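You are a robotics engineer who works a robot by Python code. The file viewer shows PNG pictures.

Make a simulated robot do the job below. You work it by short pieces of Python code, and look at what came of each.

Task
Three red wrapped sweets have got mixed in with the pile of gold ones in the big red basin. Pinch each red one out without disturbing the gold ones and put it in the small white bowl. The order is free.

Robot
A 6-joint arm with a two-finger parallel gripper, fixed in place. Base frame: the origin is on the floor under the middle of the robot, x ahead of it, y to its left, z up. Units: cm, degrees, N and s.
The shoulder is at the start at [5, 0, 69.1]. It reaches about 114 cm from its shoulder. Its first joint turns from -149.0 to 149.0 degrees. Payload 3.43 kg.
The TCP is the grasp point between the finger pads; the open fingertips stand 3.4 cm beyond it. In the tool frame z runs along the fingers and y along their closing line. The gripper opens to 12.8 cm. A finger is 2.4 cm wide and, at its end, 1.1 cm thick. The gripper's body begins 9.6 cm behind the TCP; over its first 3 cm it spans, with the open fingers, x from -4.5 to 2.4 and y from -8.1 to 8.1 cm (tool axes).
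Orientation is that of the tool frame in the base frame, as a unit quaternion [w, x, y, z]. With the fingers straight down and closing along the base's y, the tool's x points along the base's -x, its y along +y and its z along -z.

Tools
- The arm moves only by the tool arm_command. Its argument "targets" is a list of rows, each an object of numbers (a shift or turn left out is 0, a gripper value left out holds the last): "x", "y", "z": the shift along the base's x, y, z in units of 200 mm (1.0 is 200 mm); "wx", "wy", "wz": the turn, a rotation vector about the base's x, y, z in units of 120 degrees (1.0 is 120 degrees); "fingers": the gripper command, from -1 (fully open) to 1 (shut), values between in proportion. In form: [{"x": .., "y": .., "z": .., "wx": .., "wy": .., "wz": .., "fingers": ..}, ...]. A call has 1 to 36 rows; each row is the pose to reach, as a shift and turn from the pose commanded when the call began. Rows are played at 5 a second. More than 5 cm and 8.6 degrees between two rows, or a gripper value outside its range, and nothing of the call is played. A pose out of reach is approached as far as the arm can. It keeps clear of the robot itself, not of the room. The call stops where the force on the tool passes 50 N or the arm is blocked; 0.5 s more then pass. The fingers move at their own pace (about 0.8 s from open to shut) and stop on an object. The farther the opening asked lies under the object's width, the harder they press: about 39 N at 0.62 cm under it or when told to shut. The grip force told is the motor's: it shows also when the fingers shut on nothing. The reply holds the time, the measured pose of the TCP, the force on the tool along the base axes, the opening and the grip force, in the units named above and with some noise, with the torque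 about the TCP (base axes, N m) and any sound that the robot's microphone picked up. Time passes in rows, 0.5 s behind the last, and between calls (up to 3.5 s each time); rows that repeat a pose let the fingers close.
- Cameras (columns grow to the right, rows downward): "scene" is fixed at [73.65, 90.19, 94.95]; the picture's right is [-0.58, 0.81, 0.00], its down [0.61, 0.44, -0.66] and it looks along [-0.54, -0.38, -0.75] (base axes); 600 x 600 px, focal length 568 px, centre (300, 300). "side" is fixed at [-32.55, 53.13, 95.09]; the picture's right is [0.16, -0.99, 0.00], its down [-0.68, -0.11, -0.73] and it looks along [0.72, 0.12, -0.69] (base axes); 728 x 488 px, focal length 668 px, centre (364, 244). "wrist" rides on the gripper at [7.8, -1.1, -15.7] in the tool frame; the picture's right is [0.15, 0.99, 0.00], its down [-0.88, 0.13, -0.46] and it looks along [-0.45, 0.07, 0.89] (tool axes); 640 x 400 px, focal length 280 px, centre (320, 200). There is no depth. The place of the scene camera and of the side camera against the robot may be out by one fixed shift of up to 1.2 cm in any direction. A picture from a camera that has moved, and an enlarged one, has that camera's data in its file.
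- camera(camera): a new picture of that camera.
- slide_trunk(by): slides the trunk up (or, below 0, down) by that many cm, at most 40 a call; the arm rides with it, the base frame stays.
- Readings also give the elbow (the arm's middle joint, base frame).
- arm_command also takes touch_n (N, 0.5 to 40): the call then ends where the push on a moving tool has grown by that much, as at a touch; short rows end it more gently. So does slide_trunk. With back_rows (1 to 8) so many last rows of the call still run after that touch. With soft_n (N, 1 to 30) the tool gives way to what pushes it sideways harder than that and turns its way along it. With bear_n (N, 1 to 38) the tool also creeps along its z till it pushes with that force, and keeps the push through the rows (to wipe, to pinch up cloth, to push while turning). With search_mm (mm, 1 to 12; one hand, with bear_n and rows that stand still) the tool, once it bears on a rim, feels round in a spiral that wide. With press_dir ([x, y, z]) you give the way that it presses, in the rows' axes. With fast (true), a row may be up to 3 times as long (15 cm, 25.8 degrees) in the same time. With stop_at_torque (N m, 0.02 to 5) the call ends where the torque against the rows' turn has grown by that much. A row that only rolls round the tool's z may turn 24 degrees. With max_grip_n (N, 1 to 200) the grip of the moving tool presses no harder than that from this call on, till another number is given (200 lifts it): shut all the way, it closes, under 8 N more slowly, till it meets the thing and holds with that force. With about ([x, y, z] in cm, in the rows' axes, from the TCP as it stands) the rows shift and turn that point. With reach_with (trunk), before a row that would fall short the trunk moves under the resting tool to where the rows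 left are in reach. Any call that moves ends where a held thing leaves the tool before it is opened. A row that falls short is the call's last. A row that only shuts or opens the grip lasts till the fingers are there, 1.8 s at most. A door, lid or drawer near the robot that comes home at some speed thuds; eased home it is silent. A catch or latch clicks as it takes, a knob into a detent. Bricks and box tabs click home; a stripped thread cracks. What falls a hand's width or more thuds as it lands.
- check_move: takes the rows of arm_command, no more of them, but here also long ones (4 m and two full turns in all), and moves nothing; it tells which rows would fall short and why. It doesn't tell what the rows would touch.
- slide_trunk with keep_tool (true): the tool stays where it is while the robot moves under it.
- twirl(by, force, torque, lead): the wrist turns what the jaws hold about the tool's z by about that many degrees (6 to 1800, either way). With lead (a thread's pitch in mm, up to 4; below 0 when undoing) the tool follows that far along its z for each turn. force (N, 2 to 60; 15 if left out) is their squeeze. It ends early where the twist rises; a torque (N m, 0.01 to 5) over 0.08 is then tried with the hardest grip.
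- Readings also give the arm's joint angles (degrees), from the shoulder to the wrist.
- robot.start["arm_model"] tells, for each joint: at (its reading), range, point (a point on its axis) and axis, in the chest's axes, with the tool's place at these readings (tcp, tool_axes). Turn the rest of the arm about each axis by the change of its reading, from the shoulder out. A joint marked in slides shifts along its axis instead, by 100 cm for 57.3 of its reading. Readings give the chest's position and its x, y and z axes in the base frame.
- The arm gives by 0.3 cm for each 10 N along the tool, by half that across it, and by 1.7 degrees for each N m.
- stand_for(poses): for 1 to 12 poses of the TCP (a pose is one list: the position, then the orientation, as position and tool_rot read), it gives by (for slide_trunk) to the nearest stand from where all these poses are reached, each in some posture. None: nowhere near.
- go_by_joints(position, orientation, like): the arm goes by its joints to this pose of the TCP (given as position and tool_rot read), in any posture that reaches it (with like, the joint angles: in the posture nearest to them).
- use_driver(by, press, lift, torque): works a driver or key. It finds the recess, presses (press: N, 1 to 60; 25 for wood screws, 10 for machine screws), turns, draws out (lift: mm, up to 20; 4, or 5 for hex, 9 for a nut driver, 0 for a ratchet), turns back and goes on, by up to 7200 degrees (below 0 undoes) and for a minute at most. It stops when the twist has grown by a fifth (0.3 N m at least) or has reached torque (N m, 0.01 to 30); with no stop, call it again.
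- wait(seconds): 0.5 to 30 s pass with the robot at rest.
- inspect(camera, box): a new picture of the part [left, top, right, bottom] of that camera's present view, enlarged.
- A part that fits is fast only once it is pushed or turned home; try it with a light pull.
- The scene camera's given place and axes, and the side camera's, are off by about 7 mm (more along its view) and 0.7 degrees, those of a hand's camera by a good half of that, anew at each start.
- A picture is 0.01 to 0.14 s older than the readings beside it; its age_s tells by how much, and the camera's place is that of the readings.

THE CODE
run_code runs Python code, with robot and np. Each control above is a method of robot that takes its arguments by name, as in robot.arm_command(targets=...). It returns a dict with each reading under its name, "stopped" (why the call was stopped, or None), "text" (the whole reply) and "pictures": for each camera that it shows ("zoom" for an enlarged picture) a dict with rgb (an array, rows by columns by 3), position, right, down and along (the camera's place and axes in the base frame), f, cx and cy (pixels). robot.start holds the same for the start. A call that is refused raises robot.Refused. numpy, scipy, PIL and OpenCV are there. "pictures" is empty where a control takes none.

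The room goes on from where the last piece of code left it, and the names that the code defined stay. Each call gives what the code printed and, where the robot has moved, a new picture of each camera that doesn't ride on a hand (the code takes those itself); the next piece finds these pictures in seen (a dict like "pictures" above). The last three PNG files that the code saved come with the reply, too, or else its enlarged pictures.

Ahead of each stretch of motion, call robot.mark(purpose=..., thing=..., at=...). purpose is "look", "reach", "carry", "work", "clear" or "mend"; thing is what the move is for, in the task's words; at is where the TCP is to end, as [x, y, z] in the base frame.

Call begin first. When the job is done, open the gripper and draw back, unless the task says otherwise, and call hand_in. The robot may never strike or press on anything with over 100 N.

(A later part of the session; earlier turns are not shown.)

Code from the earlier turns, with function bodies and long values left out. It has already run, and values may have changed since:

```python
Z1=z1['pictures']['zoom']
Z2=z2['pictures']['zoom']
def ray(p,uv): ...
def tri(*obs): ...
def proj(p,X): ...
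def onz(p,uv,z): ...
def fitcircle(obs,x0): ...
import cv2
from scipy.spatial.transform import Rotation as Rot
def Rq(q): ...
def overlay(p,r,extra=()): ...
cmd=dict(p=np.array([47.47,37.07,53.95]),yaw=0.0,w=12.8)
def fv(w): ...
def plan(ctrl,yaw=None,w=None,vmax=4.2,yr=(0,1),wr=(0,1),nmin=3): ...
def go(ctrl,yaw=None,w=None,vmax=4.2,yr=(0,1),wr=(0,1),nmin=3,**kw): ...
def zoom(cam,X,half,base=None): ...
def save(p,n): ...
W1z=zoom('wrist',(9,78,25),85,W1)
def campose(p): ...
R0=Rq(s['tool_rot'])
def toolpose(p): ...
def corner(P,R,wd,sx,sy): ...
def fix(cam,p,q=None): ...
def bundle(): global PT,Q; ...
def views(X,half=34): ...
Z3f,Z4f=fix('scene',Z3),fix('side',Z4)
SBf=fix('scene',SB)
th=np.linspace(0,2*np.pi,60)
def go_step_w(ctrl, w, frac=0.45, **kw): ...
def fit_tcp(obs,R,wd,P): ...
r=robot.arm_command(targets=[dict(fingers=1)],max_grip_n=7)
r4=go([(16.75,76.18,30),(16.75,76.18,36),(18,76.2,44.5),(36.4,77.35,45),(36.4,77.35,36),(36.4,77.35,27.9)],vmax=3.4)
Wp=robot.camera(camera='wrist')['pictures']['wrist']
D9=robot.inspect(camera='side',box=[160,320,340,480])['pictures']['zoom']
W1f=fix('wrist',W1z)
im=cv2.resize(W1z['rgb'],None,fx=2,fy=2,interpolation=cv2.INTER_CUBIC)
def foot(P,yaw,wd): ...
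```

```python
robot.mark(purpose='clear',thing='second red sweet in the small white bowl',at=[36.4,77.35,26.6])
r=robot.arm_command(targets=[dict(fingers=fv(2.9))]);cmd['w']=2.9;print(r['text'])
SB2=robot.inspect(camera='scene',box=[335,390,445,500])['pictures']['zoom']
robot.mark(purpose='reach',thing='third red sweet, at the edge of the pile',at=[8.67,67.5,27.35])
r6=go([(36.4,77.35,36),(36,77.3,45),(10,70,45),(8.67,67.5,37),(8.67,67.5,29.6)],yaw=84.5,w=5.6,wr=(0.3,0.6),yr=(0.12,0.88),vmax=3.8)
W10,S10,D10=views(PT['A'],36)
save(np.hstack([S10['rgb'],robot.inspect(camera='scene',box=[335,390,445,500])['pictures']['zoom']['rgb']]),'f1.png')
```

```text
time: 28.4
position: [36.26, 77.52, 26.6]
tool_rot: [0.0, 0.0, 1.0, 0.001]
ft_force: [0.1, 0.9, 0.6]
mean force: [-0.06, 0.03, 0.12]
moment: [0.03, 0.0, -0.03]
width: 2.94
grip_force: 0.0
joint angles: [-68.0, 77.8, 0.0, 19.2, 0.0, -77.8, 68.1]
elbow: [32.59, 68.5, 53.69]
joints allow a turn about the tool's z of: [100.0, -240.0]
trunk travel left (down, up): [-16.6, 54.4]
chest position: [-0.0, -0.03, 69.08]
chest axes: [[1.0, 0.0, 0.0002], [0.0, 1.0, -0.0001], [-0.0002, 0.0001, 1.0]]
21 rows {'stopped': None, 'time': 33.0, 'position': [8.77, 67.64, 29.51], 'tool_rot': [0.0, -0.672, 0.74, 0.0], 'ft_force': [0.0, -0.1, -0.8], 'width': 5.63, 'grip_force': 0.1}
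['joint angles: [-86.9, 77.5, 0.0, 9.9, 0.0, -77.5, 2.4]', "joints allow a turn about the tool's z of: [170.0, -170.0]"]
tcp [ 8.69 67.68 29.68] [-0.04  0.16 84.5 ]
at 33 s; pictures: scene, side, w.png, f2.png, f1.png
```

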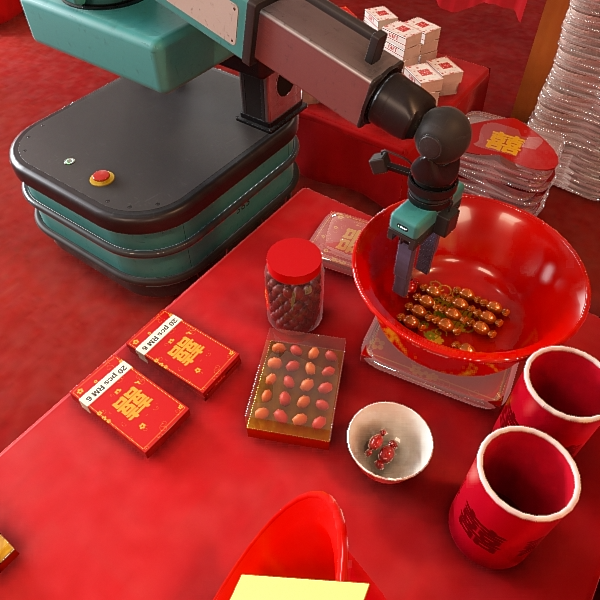

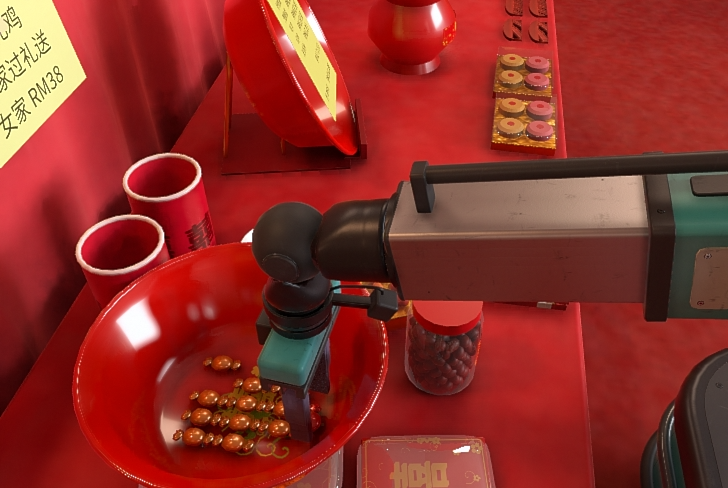

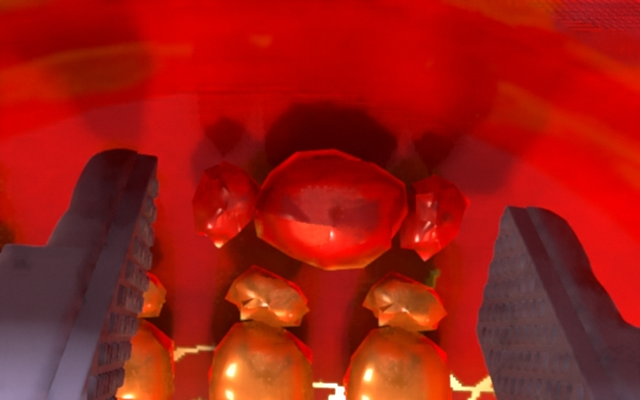

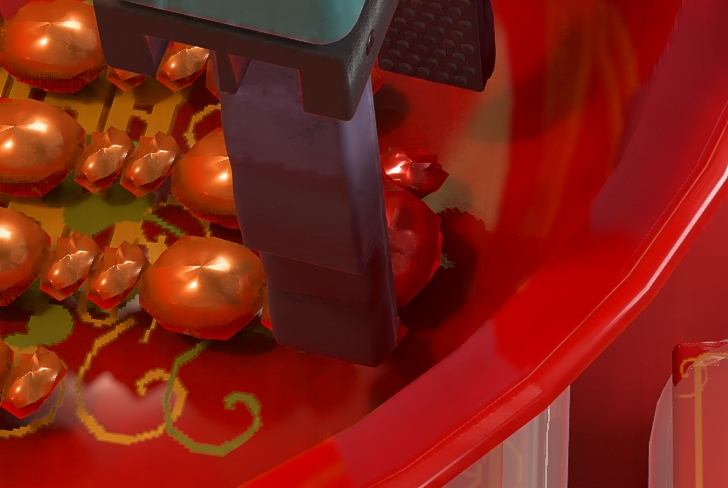

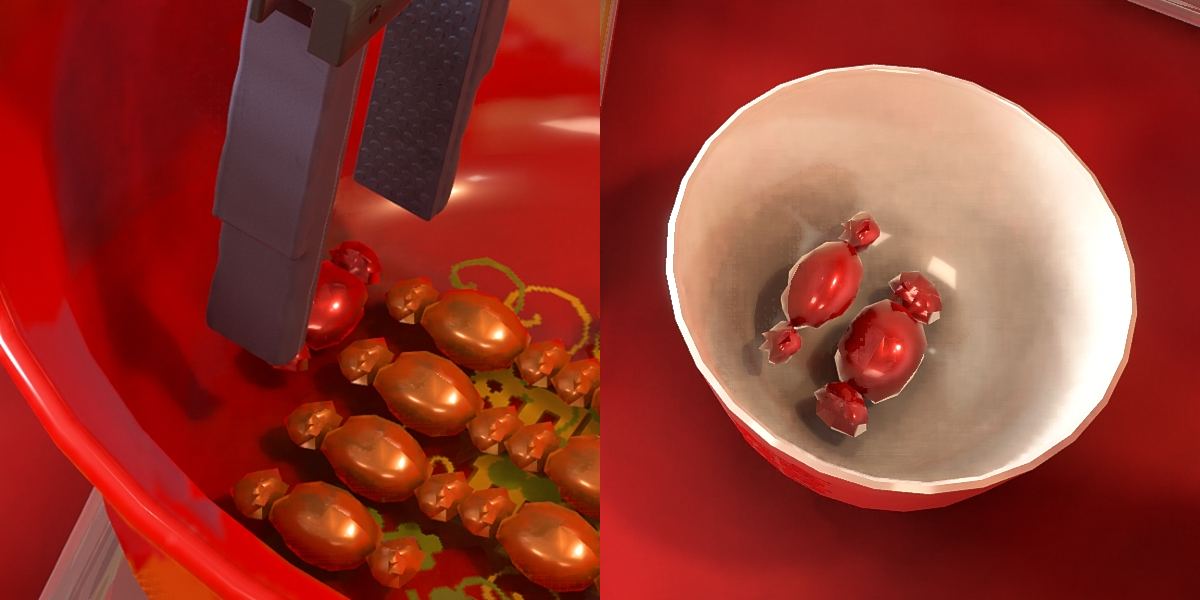

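```python
Pw,Rw=toolpose(W10)
P10,e=fit_tcp([('scene',S10,(354,178),1,1),('scene',S10,(430,221),-1,1),('side',D10,(481,92),1,-1)],Rw,5.62,cmd['p']);print('tcp by fixed cams',P10,e)
Wf=fix('wrist',W10);Wf['position']=Wf['position']+(P10-Pw)
for n,uv in {'A':(331,210),'A+':(225,205),'A+ tip':(192,203),'A-':(433,218),'A- tip':(468,203),'g1 tip':(395,273),'g2 tip':(255,266),'g3 tip':(147,272)}.items(): print(n,onz(Wf,uv,24.4))
for n,uv in {'fL in':(157,156),'fR in':(507,207),'fR in2':(477,328)}.items(): print(n,onz(Wf,uv,P10[2]-3.4))
im=np.ascontiguousarray(W10['rgb']).copy()
for c in foot(np.r_[P10[:2],24.4],84.5,5.62):
    print(c);cv2.polylines(im,[np.round(proj(Wf,c)).astype(np.int32)],True,(0,255,255),1)
save(im,'w.png')
```

```text
tcp by fixed cams [ 8.79 67.56 29.61] 0.03744624766596826
A [ 8.58 67.54 24.4 ]
A+ [10.51 67.54 24.4 ]
A+ tip [11.11 67.53 24.4 ]
A- [ 6.71 67.61 24.4 ]
A- tip [ 6.11 67.29 24.4 ]
g1 tip [ 7.31 68.73 24.4 ]
g2 tip [ 9.93 68.71 24.4 ]
g3 tip [11.94 68.93 24.4 ]
fL in [11.56 66.08 26.21]
fR in [ 5.75 66.68 26.21]
fR in2 [ 5.99 68.93 26.21]
[[ 5.88 66.64 24.4 ]
 [ 6.11 69.02 24.4 ]
 [ 5.01 69.13 24.4 ]
 [ 4.78 66.74 24.4 ]]
[[11.47 66.1  24.4 ]
 [11.7  68.49 24.4 ]
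 [12.8  68.38 24.4 ]
 [12.57 65.99 24.4 ]]
at 33 s; pictures: w.png
```

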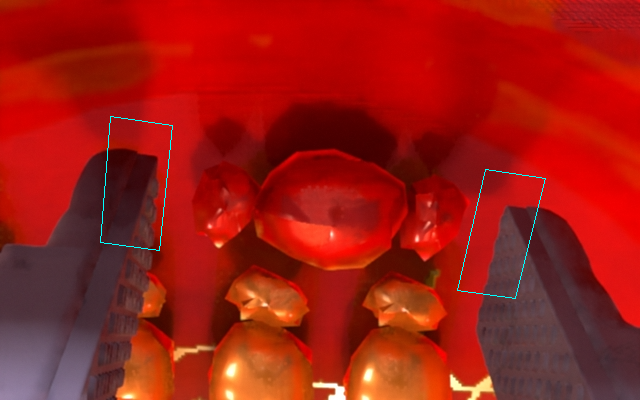

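```python
robot.mark(purpose='reach',thing='third red sweet, at the edge of the pile',at=[8.53,67.48,27.36])
r7=go([(8.53,67.48,29.1),(8.53,67.48,28.5),(8.53,67.48,27.36)],vmax=0.55,touch_n=2.5)
W11,S11,D11=views(PT['A'],36)
```

```text
6 rows {'stopped': None, 'time': 34.6, 'position': [8.56, 67.57, 27.3], 'tool_rot': [0.0, -0.672, 0.74, 0.0], 'ft_force': [-0.1, 0.4, 0.2], 'width': 5.63, 'grip_force': 0.1}
['joint angles: [-87.0, 75.7, 0.0, 10.2, 0.0, -75.7, 2.5]', "joints allow a turn about the tool's z of: [170.0, -170.0]"]
tcp [ 8.45 67.79 27.38] [ 0.05  0.06 84.59]
at 35 s; pictures: scene, side, w.png, f1.png, f2.png
```

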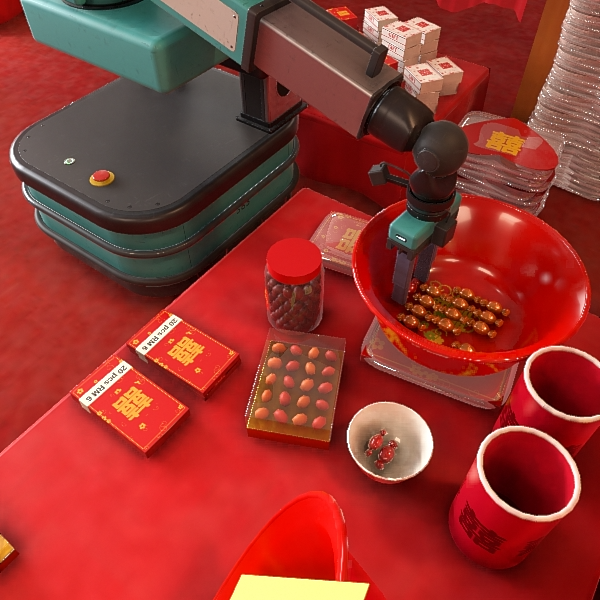

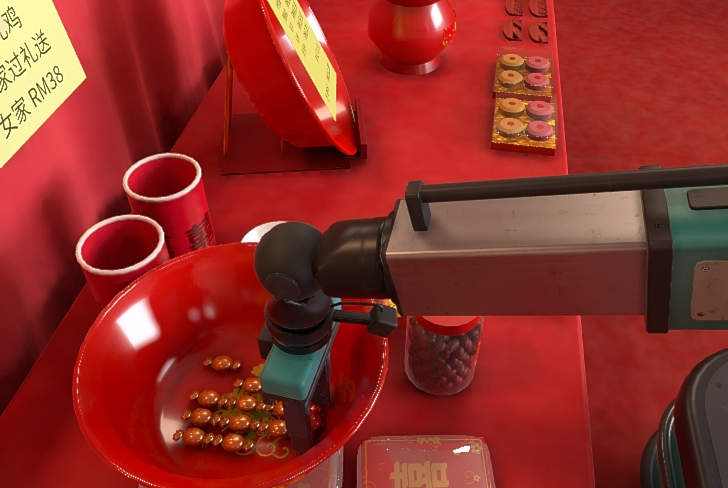

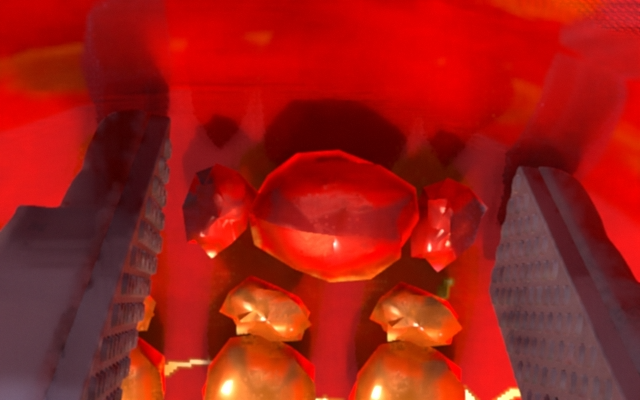

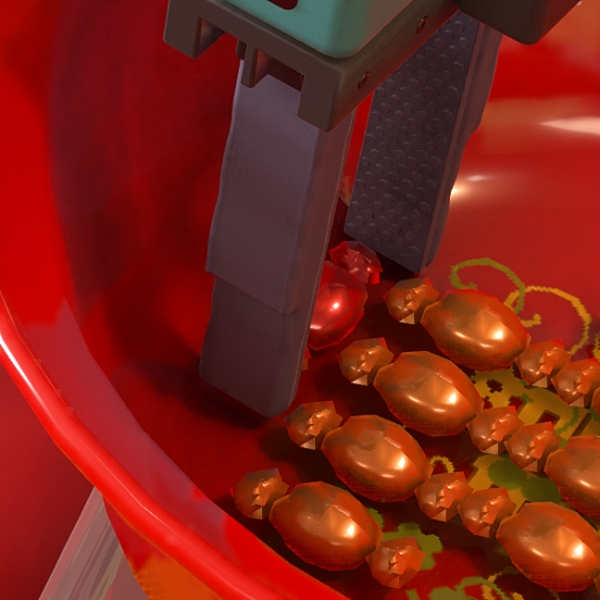

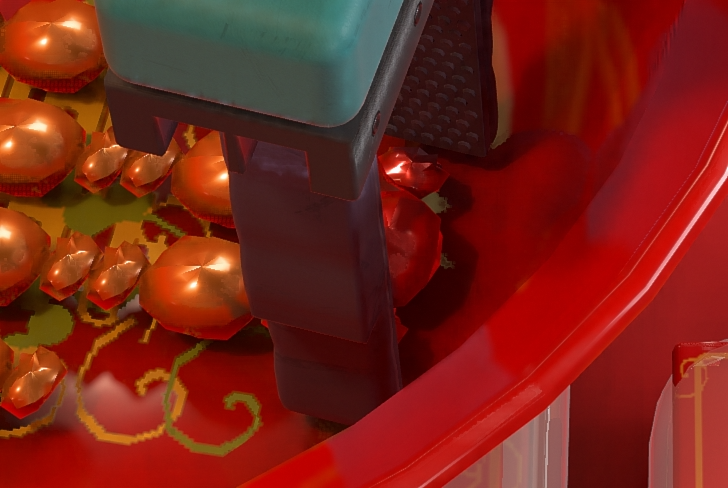

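```python
r=robot.arm_command(targets=[dict(fingers=1)],max_grip_n=6);cmd['w']=0;print(r['text'])
W12,S12,D12=views(PT['A'],36)
for n,uv,z in (('first',(282,351),21.8),('second',(225,284),22.6)): print(n,onz(SBf,uv,z))
```

```text
time: 36.5
position: [8.54, 67.57, 27.27]
tool_rot: [0.0, -0.672, 0.74, 0.0]
ft_force: [0.1, -0.2, 0.6]
mean force: [-0.1, -0.2, 0.06]
moment: [0.02, -0.02, 0.0]
width: 4.63
grip_force: 8.6
joint angles: [-87.1, 75.7, 0.0, 10.2, -0.1, -75.7, 2.6]
elbow: [7.81, 57.98, 54.42]
joints allow a turn about the tool's z of: [170.0, -170.0]
trunk travel left (down, up): [-16.6, 54.4]
chest position: [-0.0, -0.04, 69.08]
chest axes: [[1.0, 0.0, 0.0002], [0.0, 1.0, 0.0], [-0.0002, 0.0, 1.0]]
tcp [ 8.42 67.79 27.35] [-0.02 -0.02 84.6 ]
first [36.31 79.03 21.8 ]
second [35.94 77.02 22.6 ]
at 37 s; pictures: scene, side, w.png, f1.png, f2.png
```

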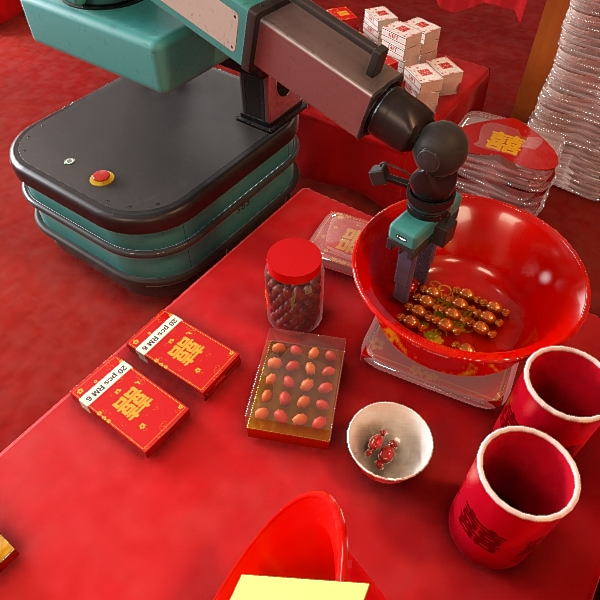

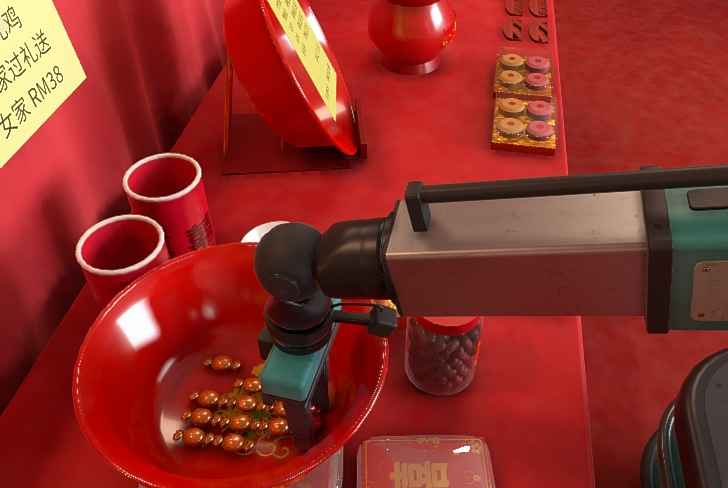

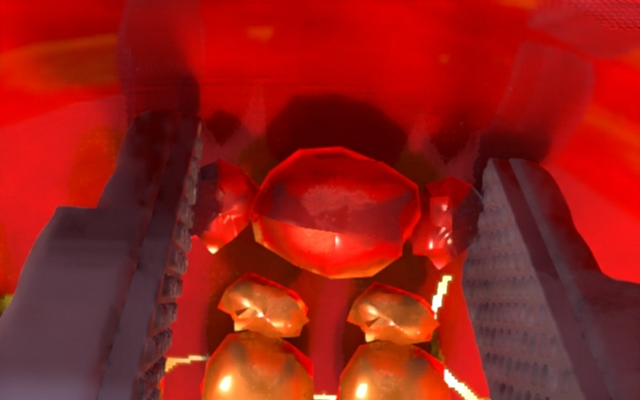

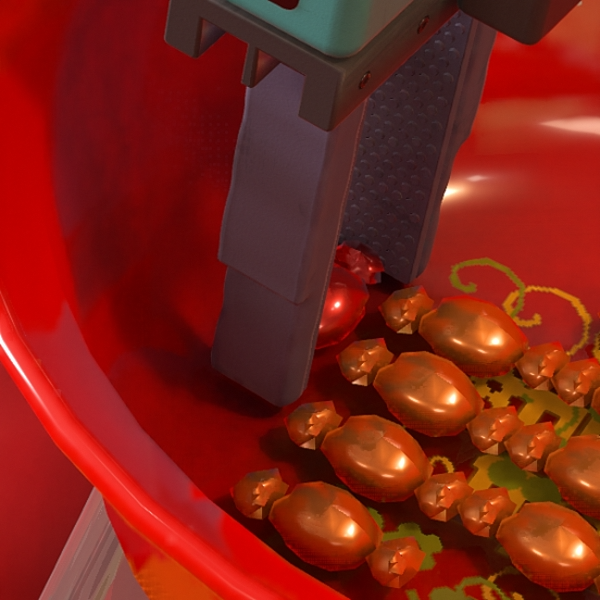

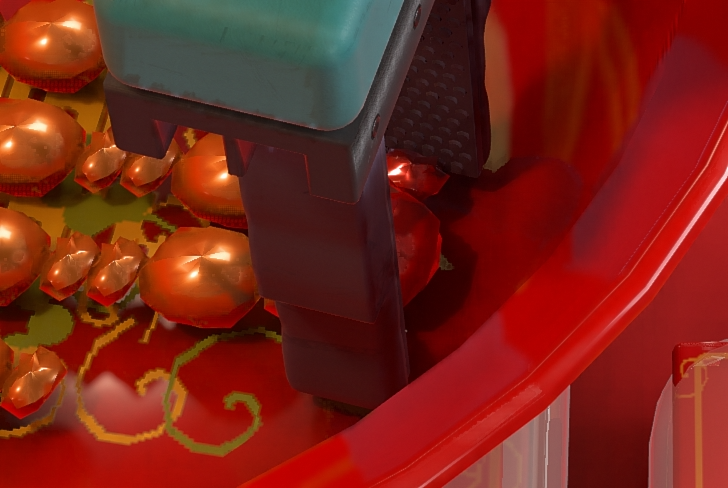

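```python
robot.mark(purpose='carry',thing='third red sweet to the small white bowl',at=[36.2,80.0,27.25])
r4=go([(8.53,67.3,29.5),(8.53,67.3,35),(12,69,44),(36.2,80.0,45.5),(36.2,80.0,36),(36.2,80.0,28.4)],vmax=3.0)
if not r4['stopped'] and r4['width']>4:
    r5=go([(36.2,80.0,27.25)],vmax=0.6,touch_n=2.5)
Wp=robot.camera(camera='wrist')['pictures']['wrist'];save(zoom('wrist',(36.14,78.9,22),90,fix('wrist',Wp)),'w.png')
save(robot.inspect(camera='scene',box=[335,390,445,500])['pictures']['zoom'],'f1.png')
D13=robot.inspect(camera='side',box=[160,320,340,480])['pictures']['zoom']
save(np.hstack([Z2['rgb'],D13['rgb']]),'f2.png')
```

```text
26 rows {'stopped': None, 'time': 42.0, 'position': [36.16, 80.17, 28.39], 'tool_rot': [0.0, -0.672, 0.74, 0.0], 'ft_force': [-0.7, 0.4, 0.2], 'width': 4.63, 'grip_force': 8.3}
['joint angles: [-68.7, 79.3, 0.0, 20.3, -0.1, -79.4, -15.7]', "joints allow a turn about the tool's z of: [180.0, -150.0]"]
3 rows {'stopped': None, 'time': 43.0, 'position': [36.02, 80.15, 27.03], 'tool_rot': [0.0, -0.672, 0.74, 0.0], 'ft_force': [1.3, 0.1, -0.4], 'width': 4.63, 'grip_force': 8.5}
['joint angles: [-68.8, 78.5, 0.0, 20.5, -0.1, -78.5, -15.7]', "joints allow a turn about the tool's z of: [180.0, -150.0]"]
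at 43 s; pictures: scene, side, w.png, f1.png, f2.png
```

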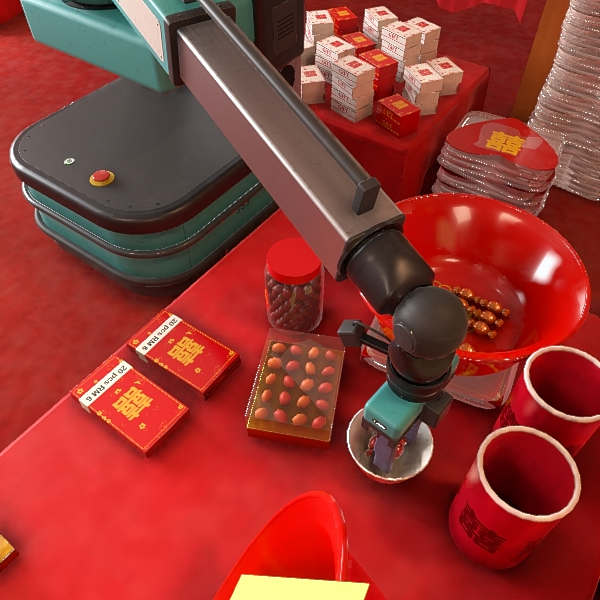

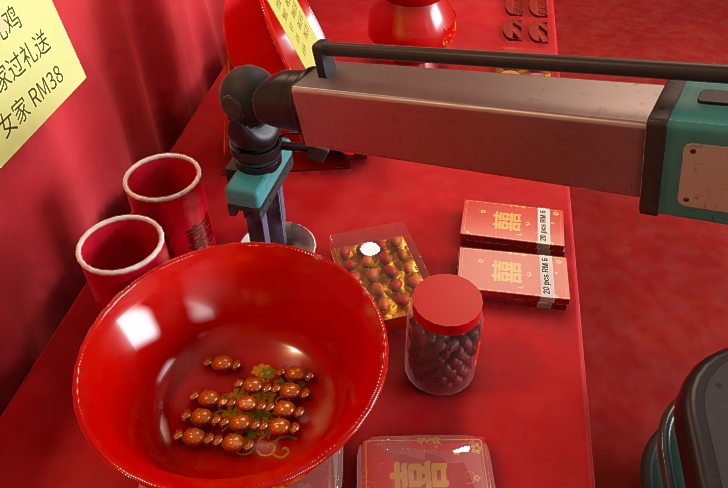

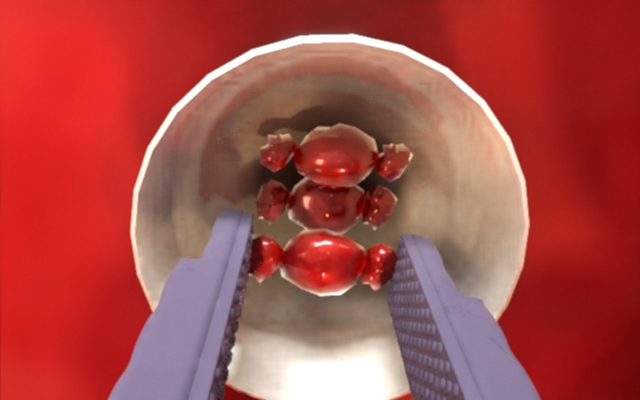

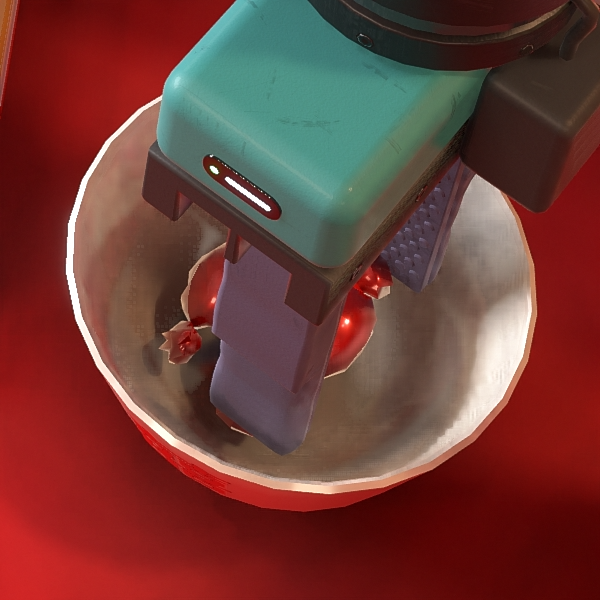

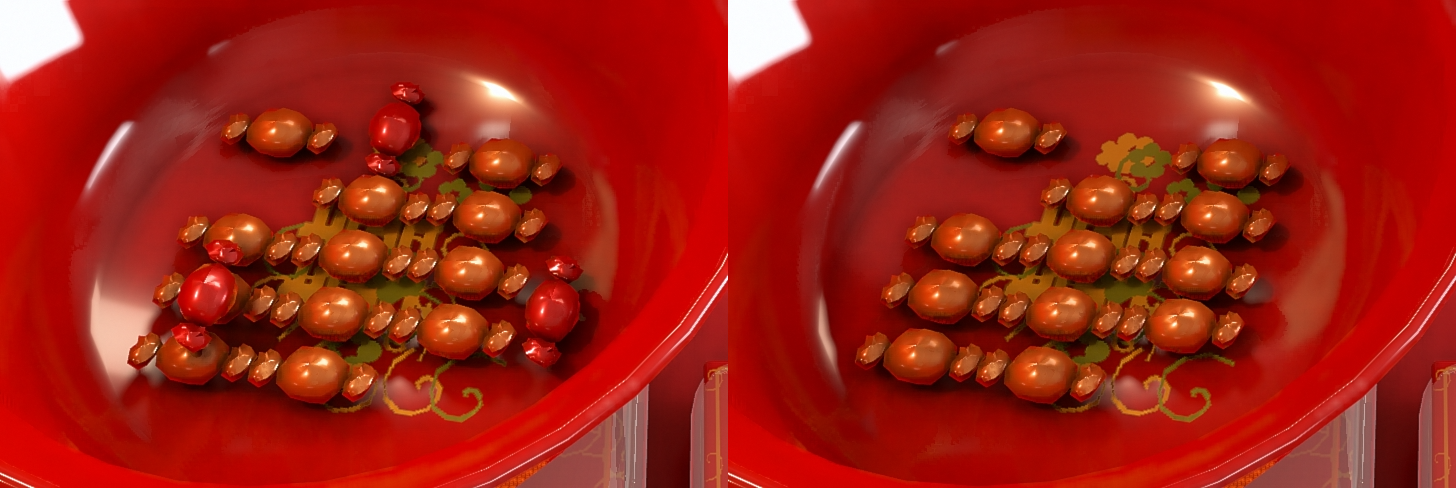

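```python
robot.mark(purpose='clear',thing='third red sweet in the small white bowl',at=[36.2,77,47])
r=robot.arm_command(targets=[dict(fingers=fv(5.2))]);cmd['w']=5.2;print(r['text'])
r=go([(36.2,80,38),(36.2,77,47)],w=12.8,wr=(0.5,1),vmax=3.4)
Wp=robot.camera(camera='wrist')['pictures']['wrist'];save(zoom('wrist',(36.14,78.9,22),60,fix('wrist',Wp)),'w.png')
save(robot.inspect(camera='scene',box=[335,390,445,500])['pictures']['zoom'],'f1.png')
D14=robot.inspect(camera='side',box=[160,320,340,480])['pictures']['zoom'];save(D14,'f2.png')
print('gold shift',onz(fix('side',D14),(452,325),24.37)-onz(fix('side',Z2),(453,331),24.37))
```

```text
time: 43.7
position: [36.03, 80.14, 27.01]
tool_rot: [0.0, -0.672, 0.74, 0.0]
ft_force: [0.6, 0.1, 0.4]
mean force: [-0.16, -0.17, 0.02]
moment: [-0.02, 0.0, -0.03]
width: 5.16
grip_force: 0.1
joint angles: [-68.8, 78.5, 0.0, 20.5, -0.1, -78.5, -15.7]
elbow: [32.68, 70.82, 53.9]
joints allow a turn about the tool's z of: [180.0, -150.0]
trunk travel left (down, up): [-16.6, 54.4]
chest position: [-0.0, -0.03, 69.08]
chest axes: [[1.0, 0.0, 0.0001], [0.0, 1.0, -0.0001], [-0.0001, 0.0001, 1.0]]
9 rows {'stopped': None, 'time': 45.8, 'position': [36.21, 77.06, 46.95], 'tool_rot': [0.0, -0.672, 0.741, 0.003], 'ft_force': [0.2, 0.9, 0.8], 'width': 12.78, 'grip_force': 0.0}
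['joint angles: [-67.9, 91.7, 0.0, 17.9, 0.2, -91.6, -16.6]', "joints allow a turn about the tool's z of: [180.0, -150.0]"]
gold shift [0.25 0.11 0.  ]
at 46 s; pictures: scene, side, w.png, f1.png, f2.png
```

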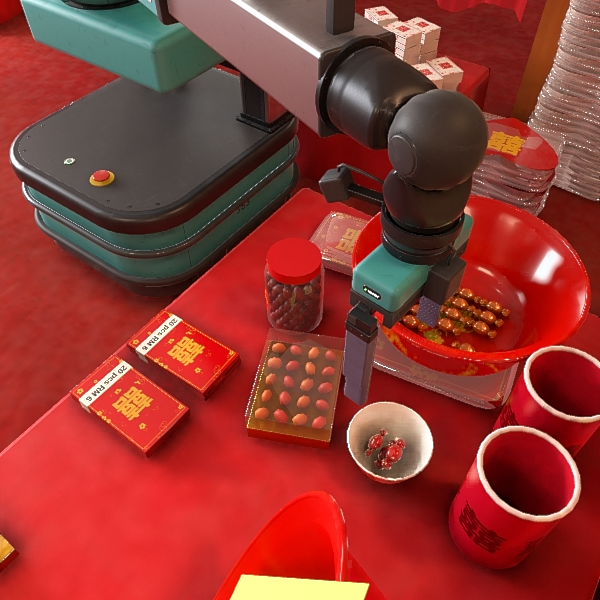

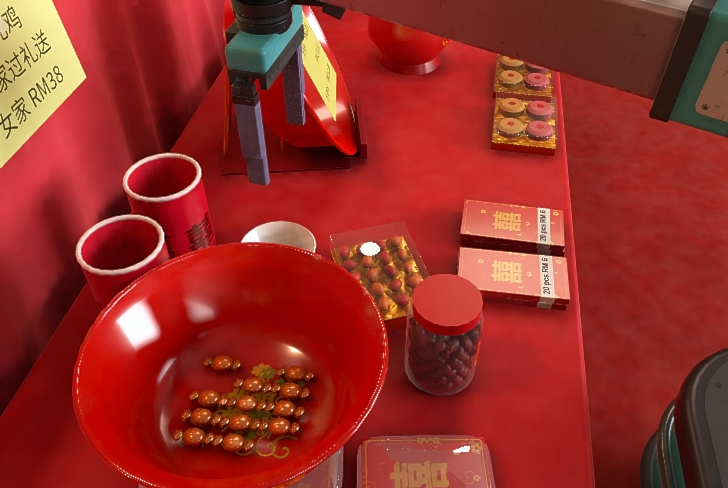

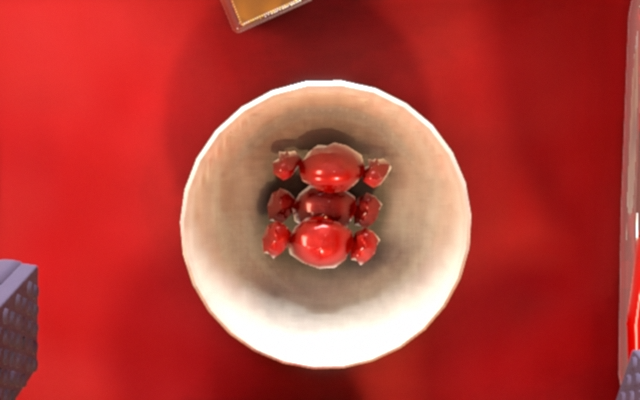

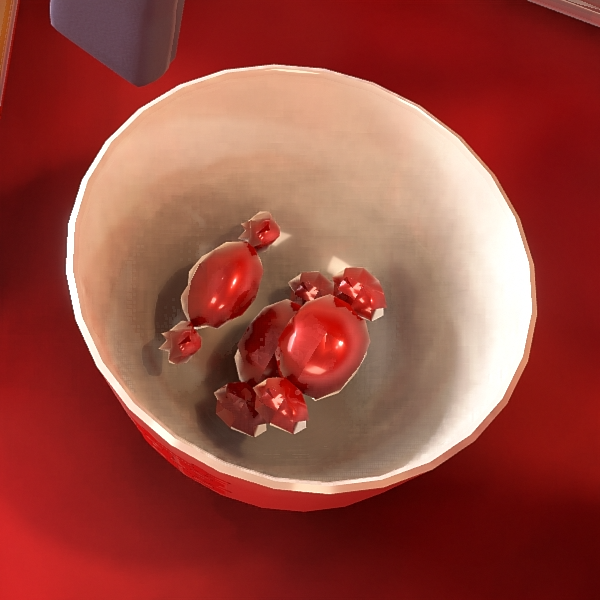

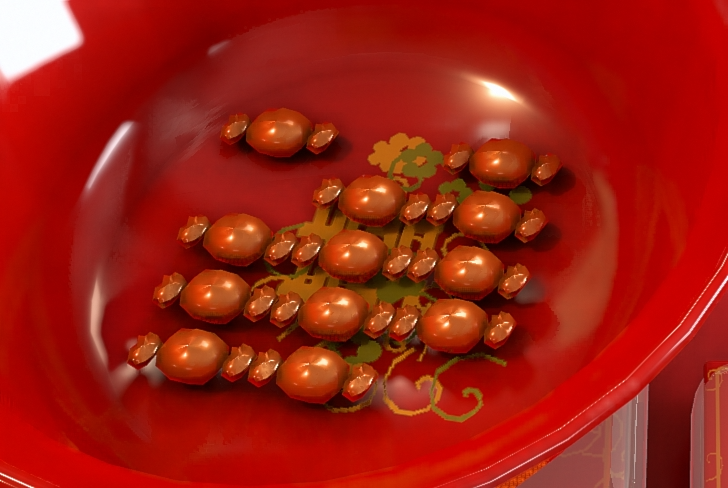

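Request:
hand_in()

```text
Handed in.
```

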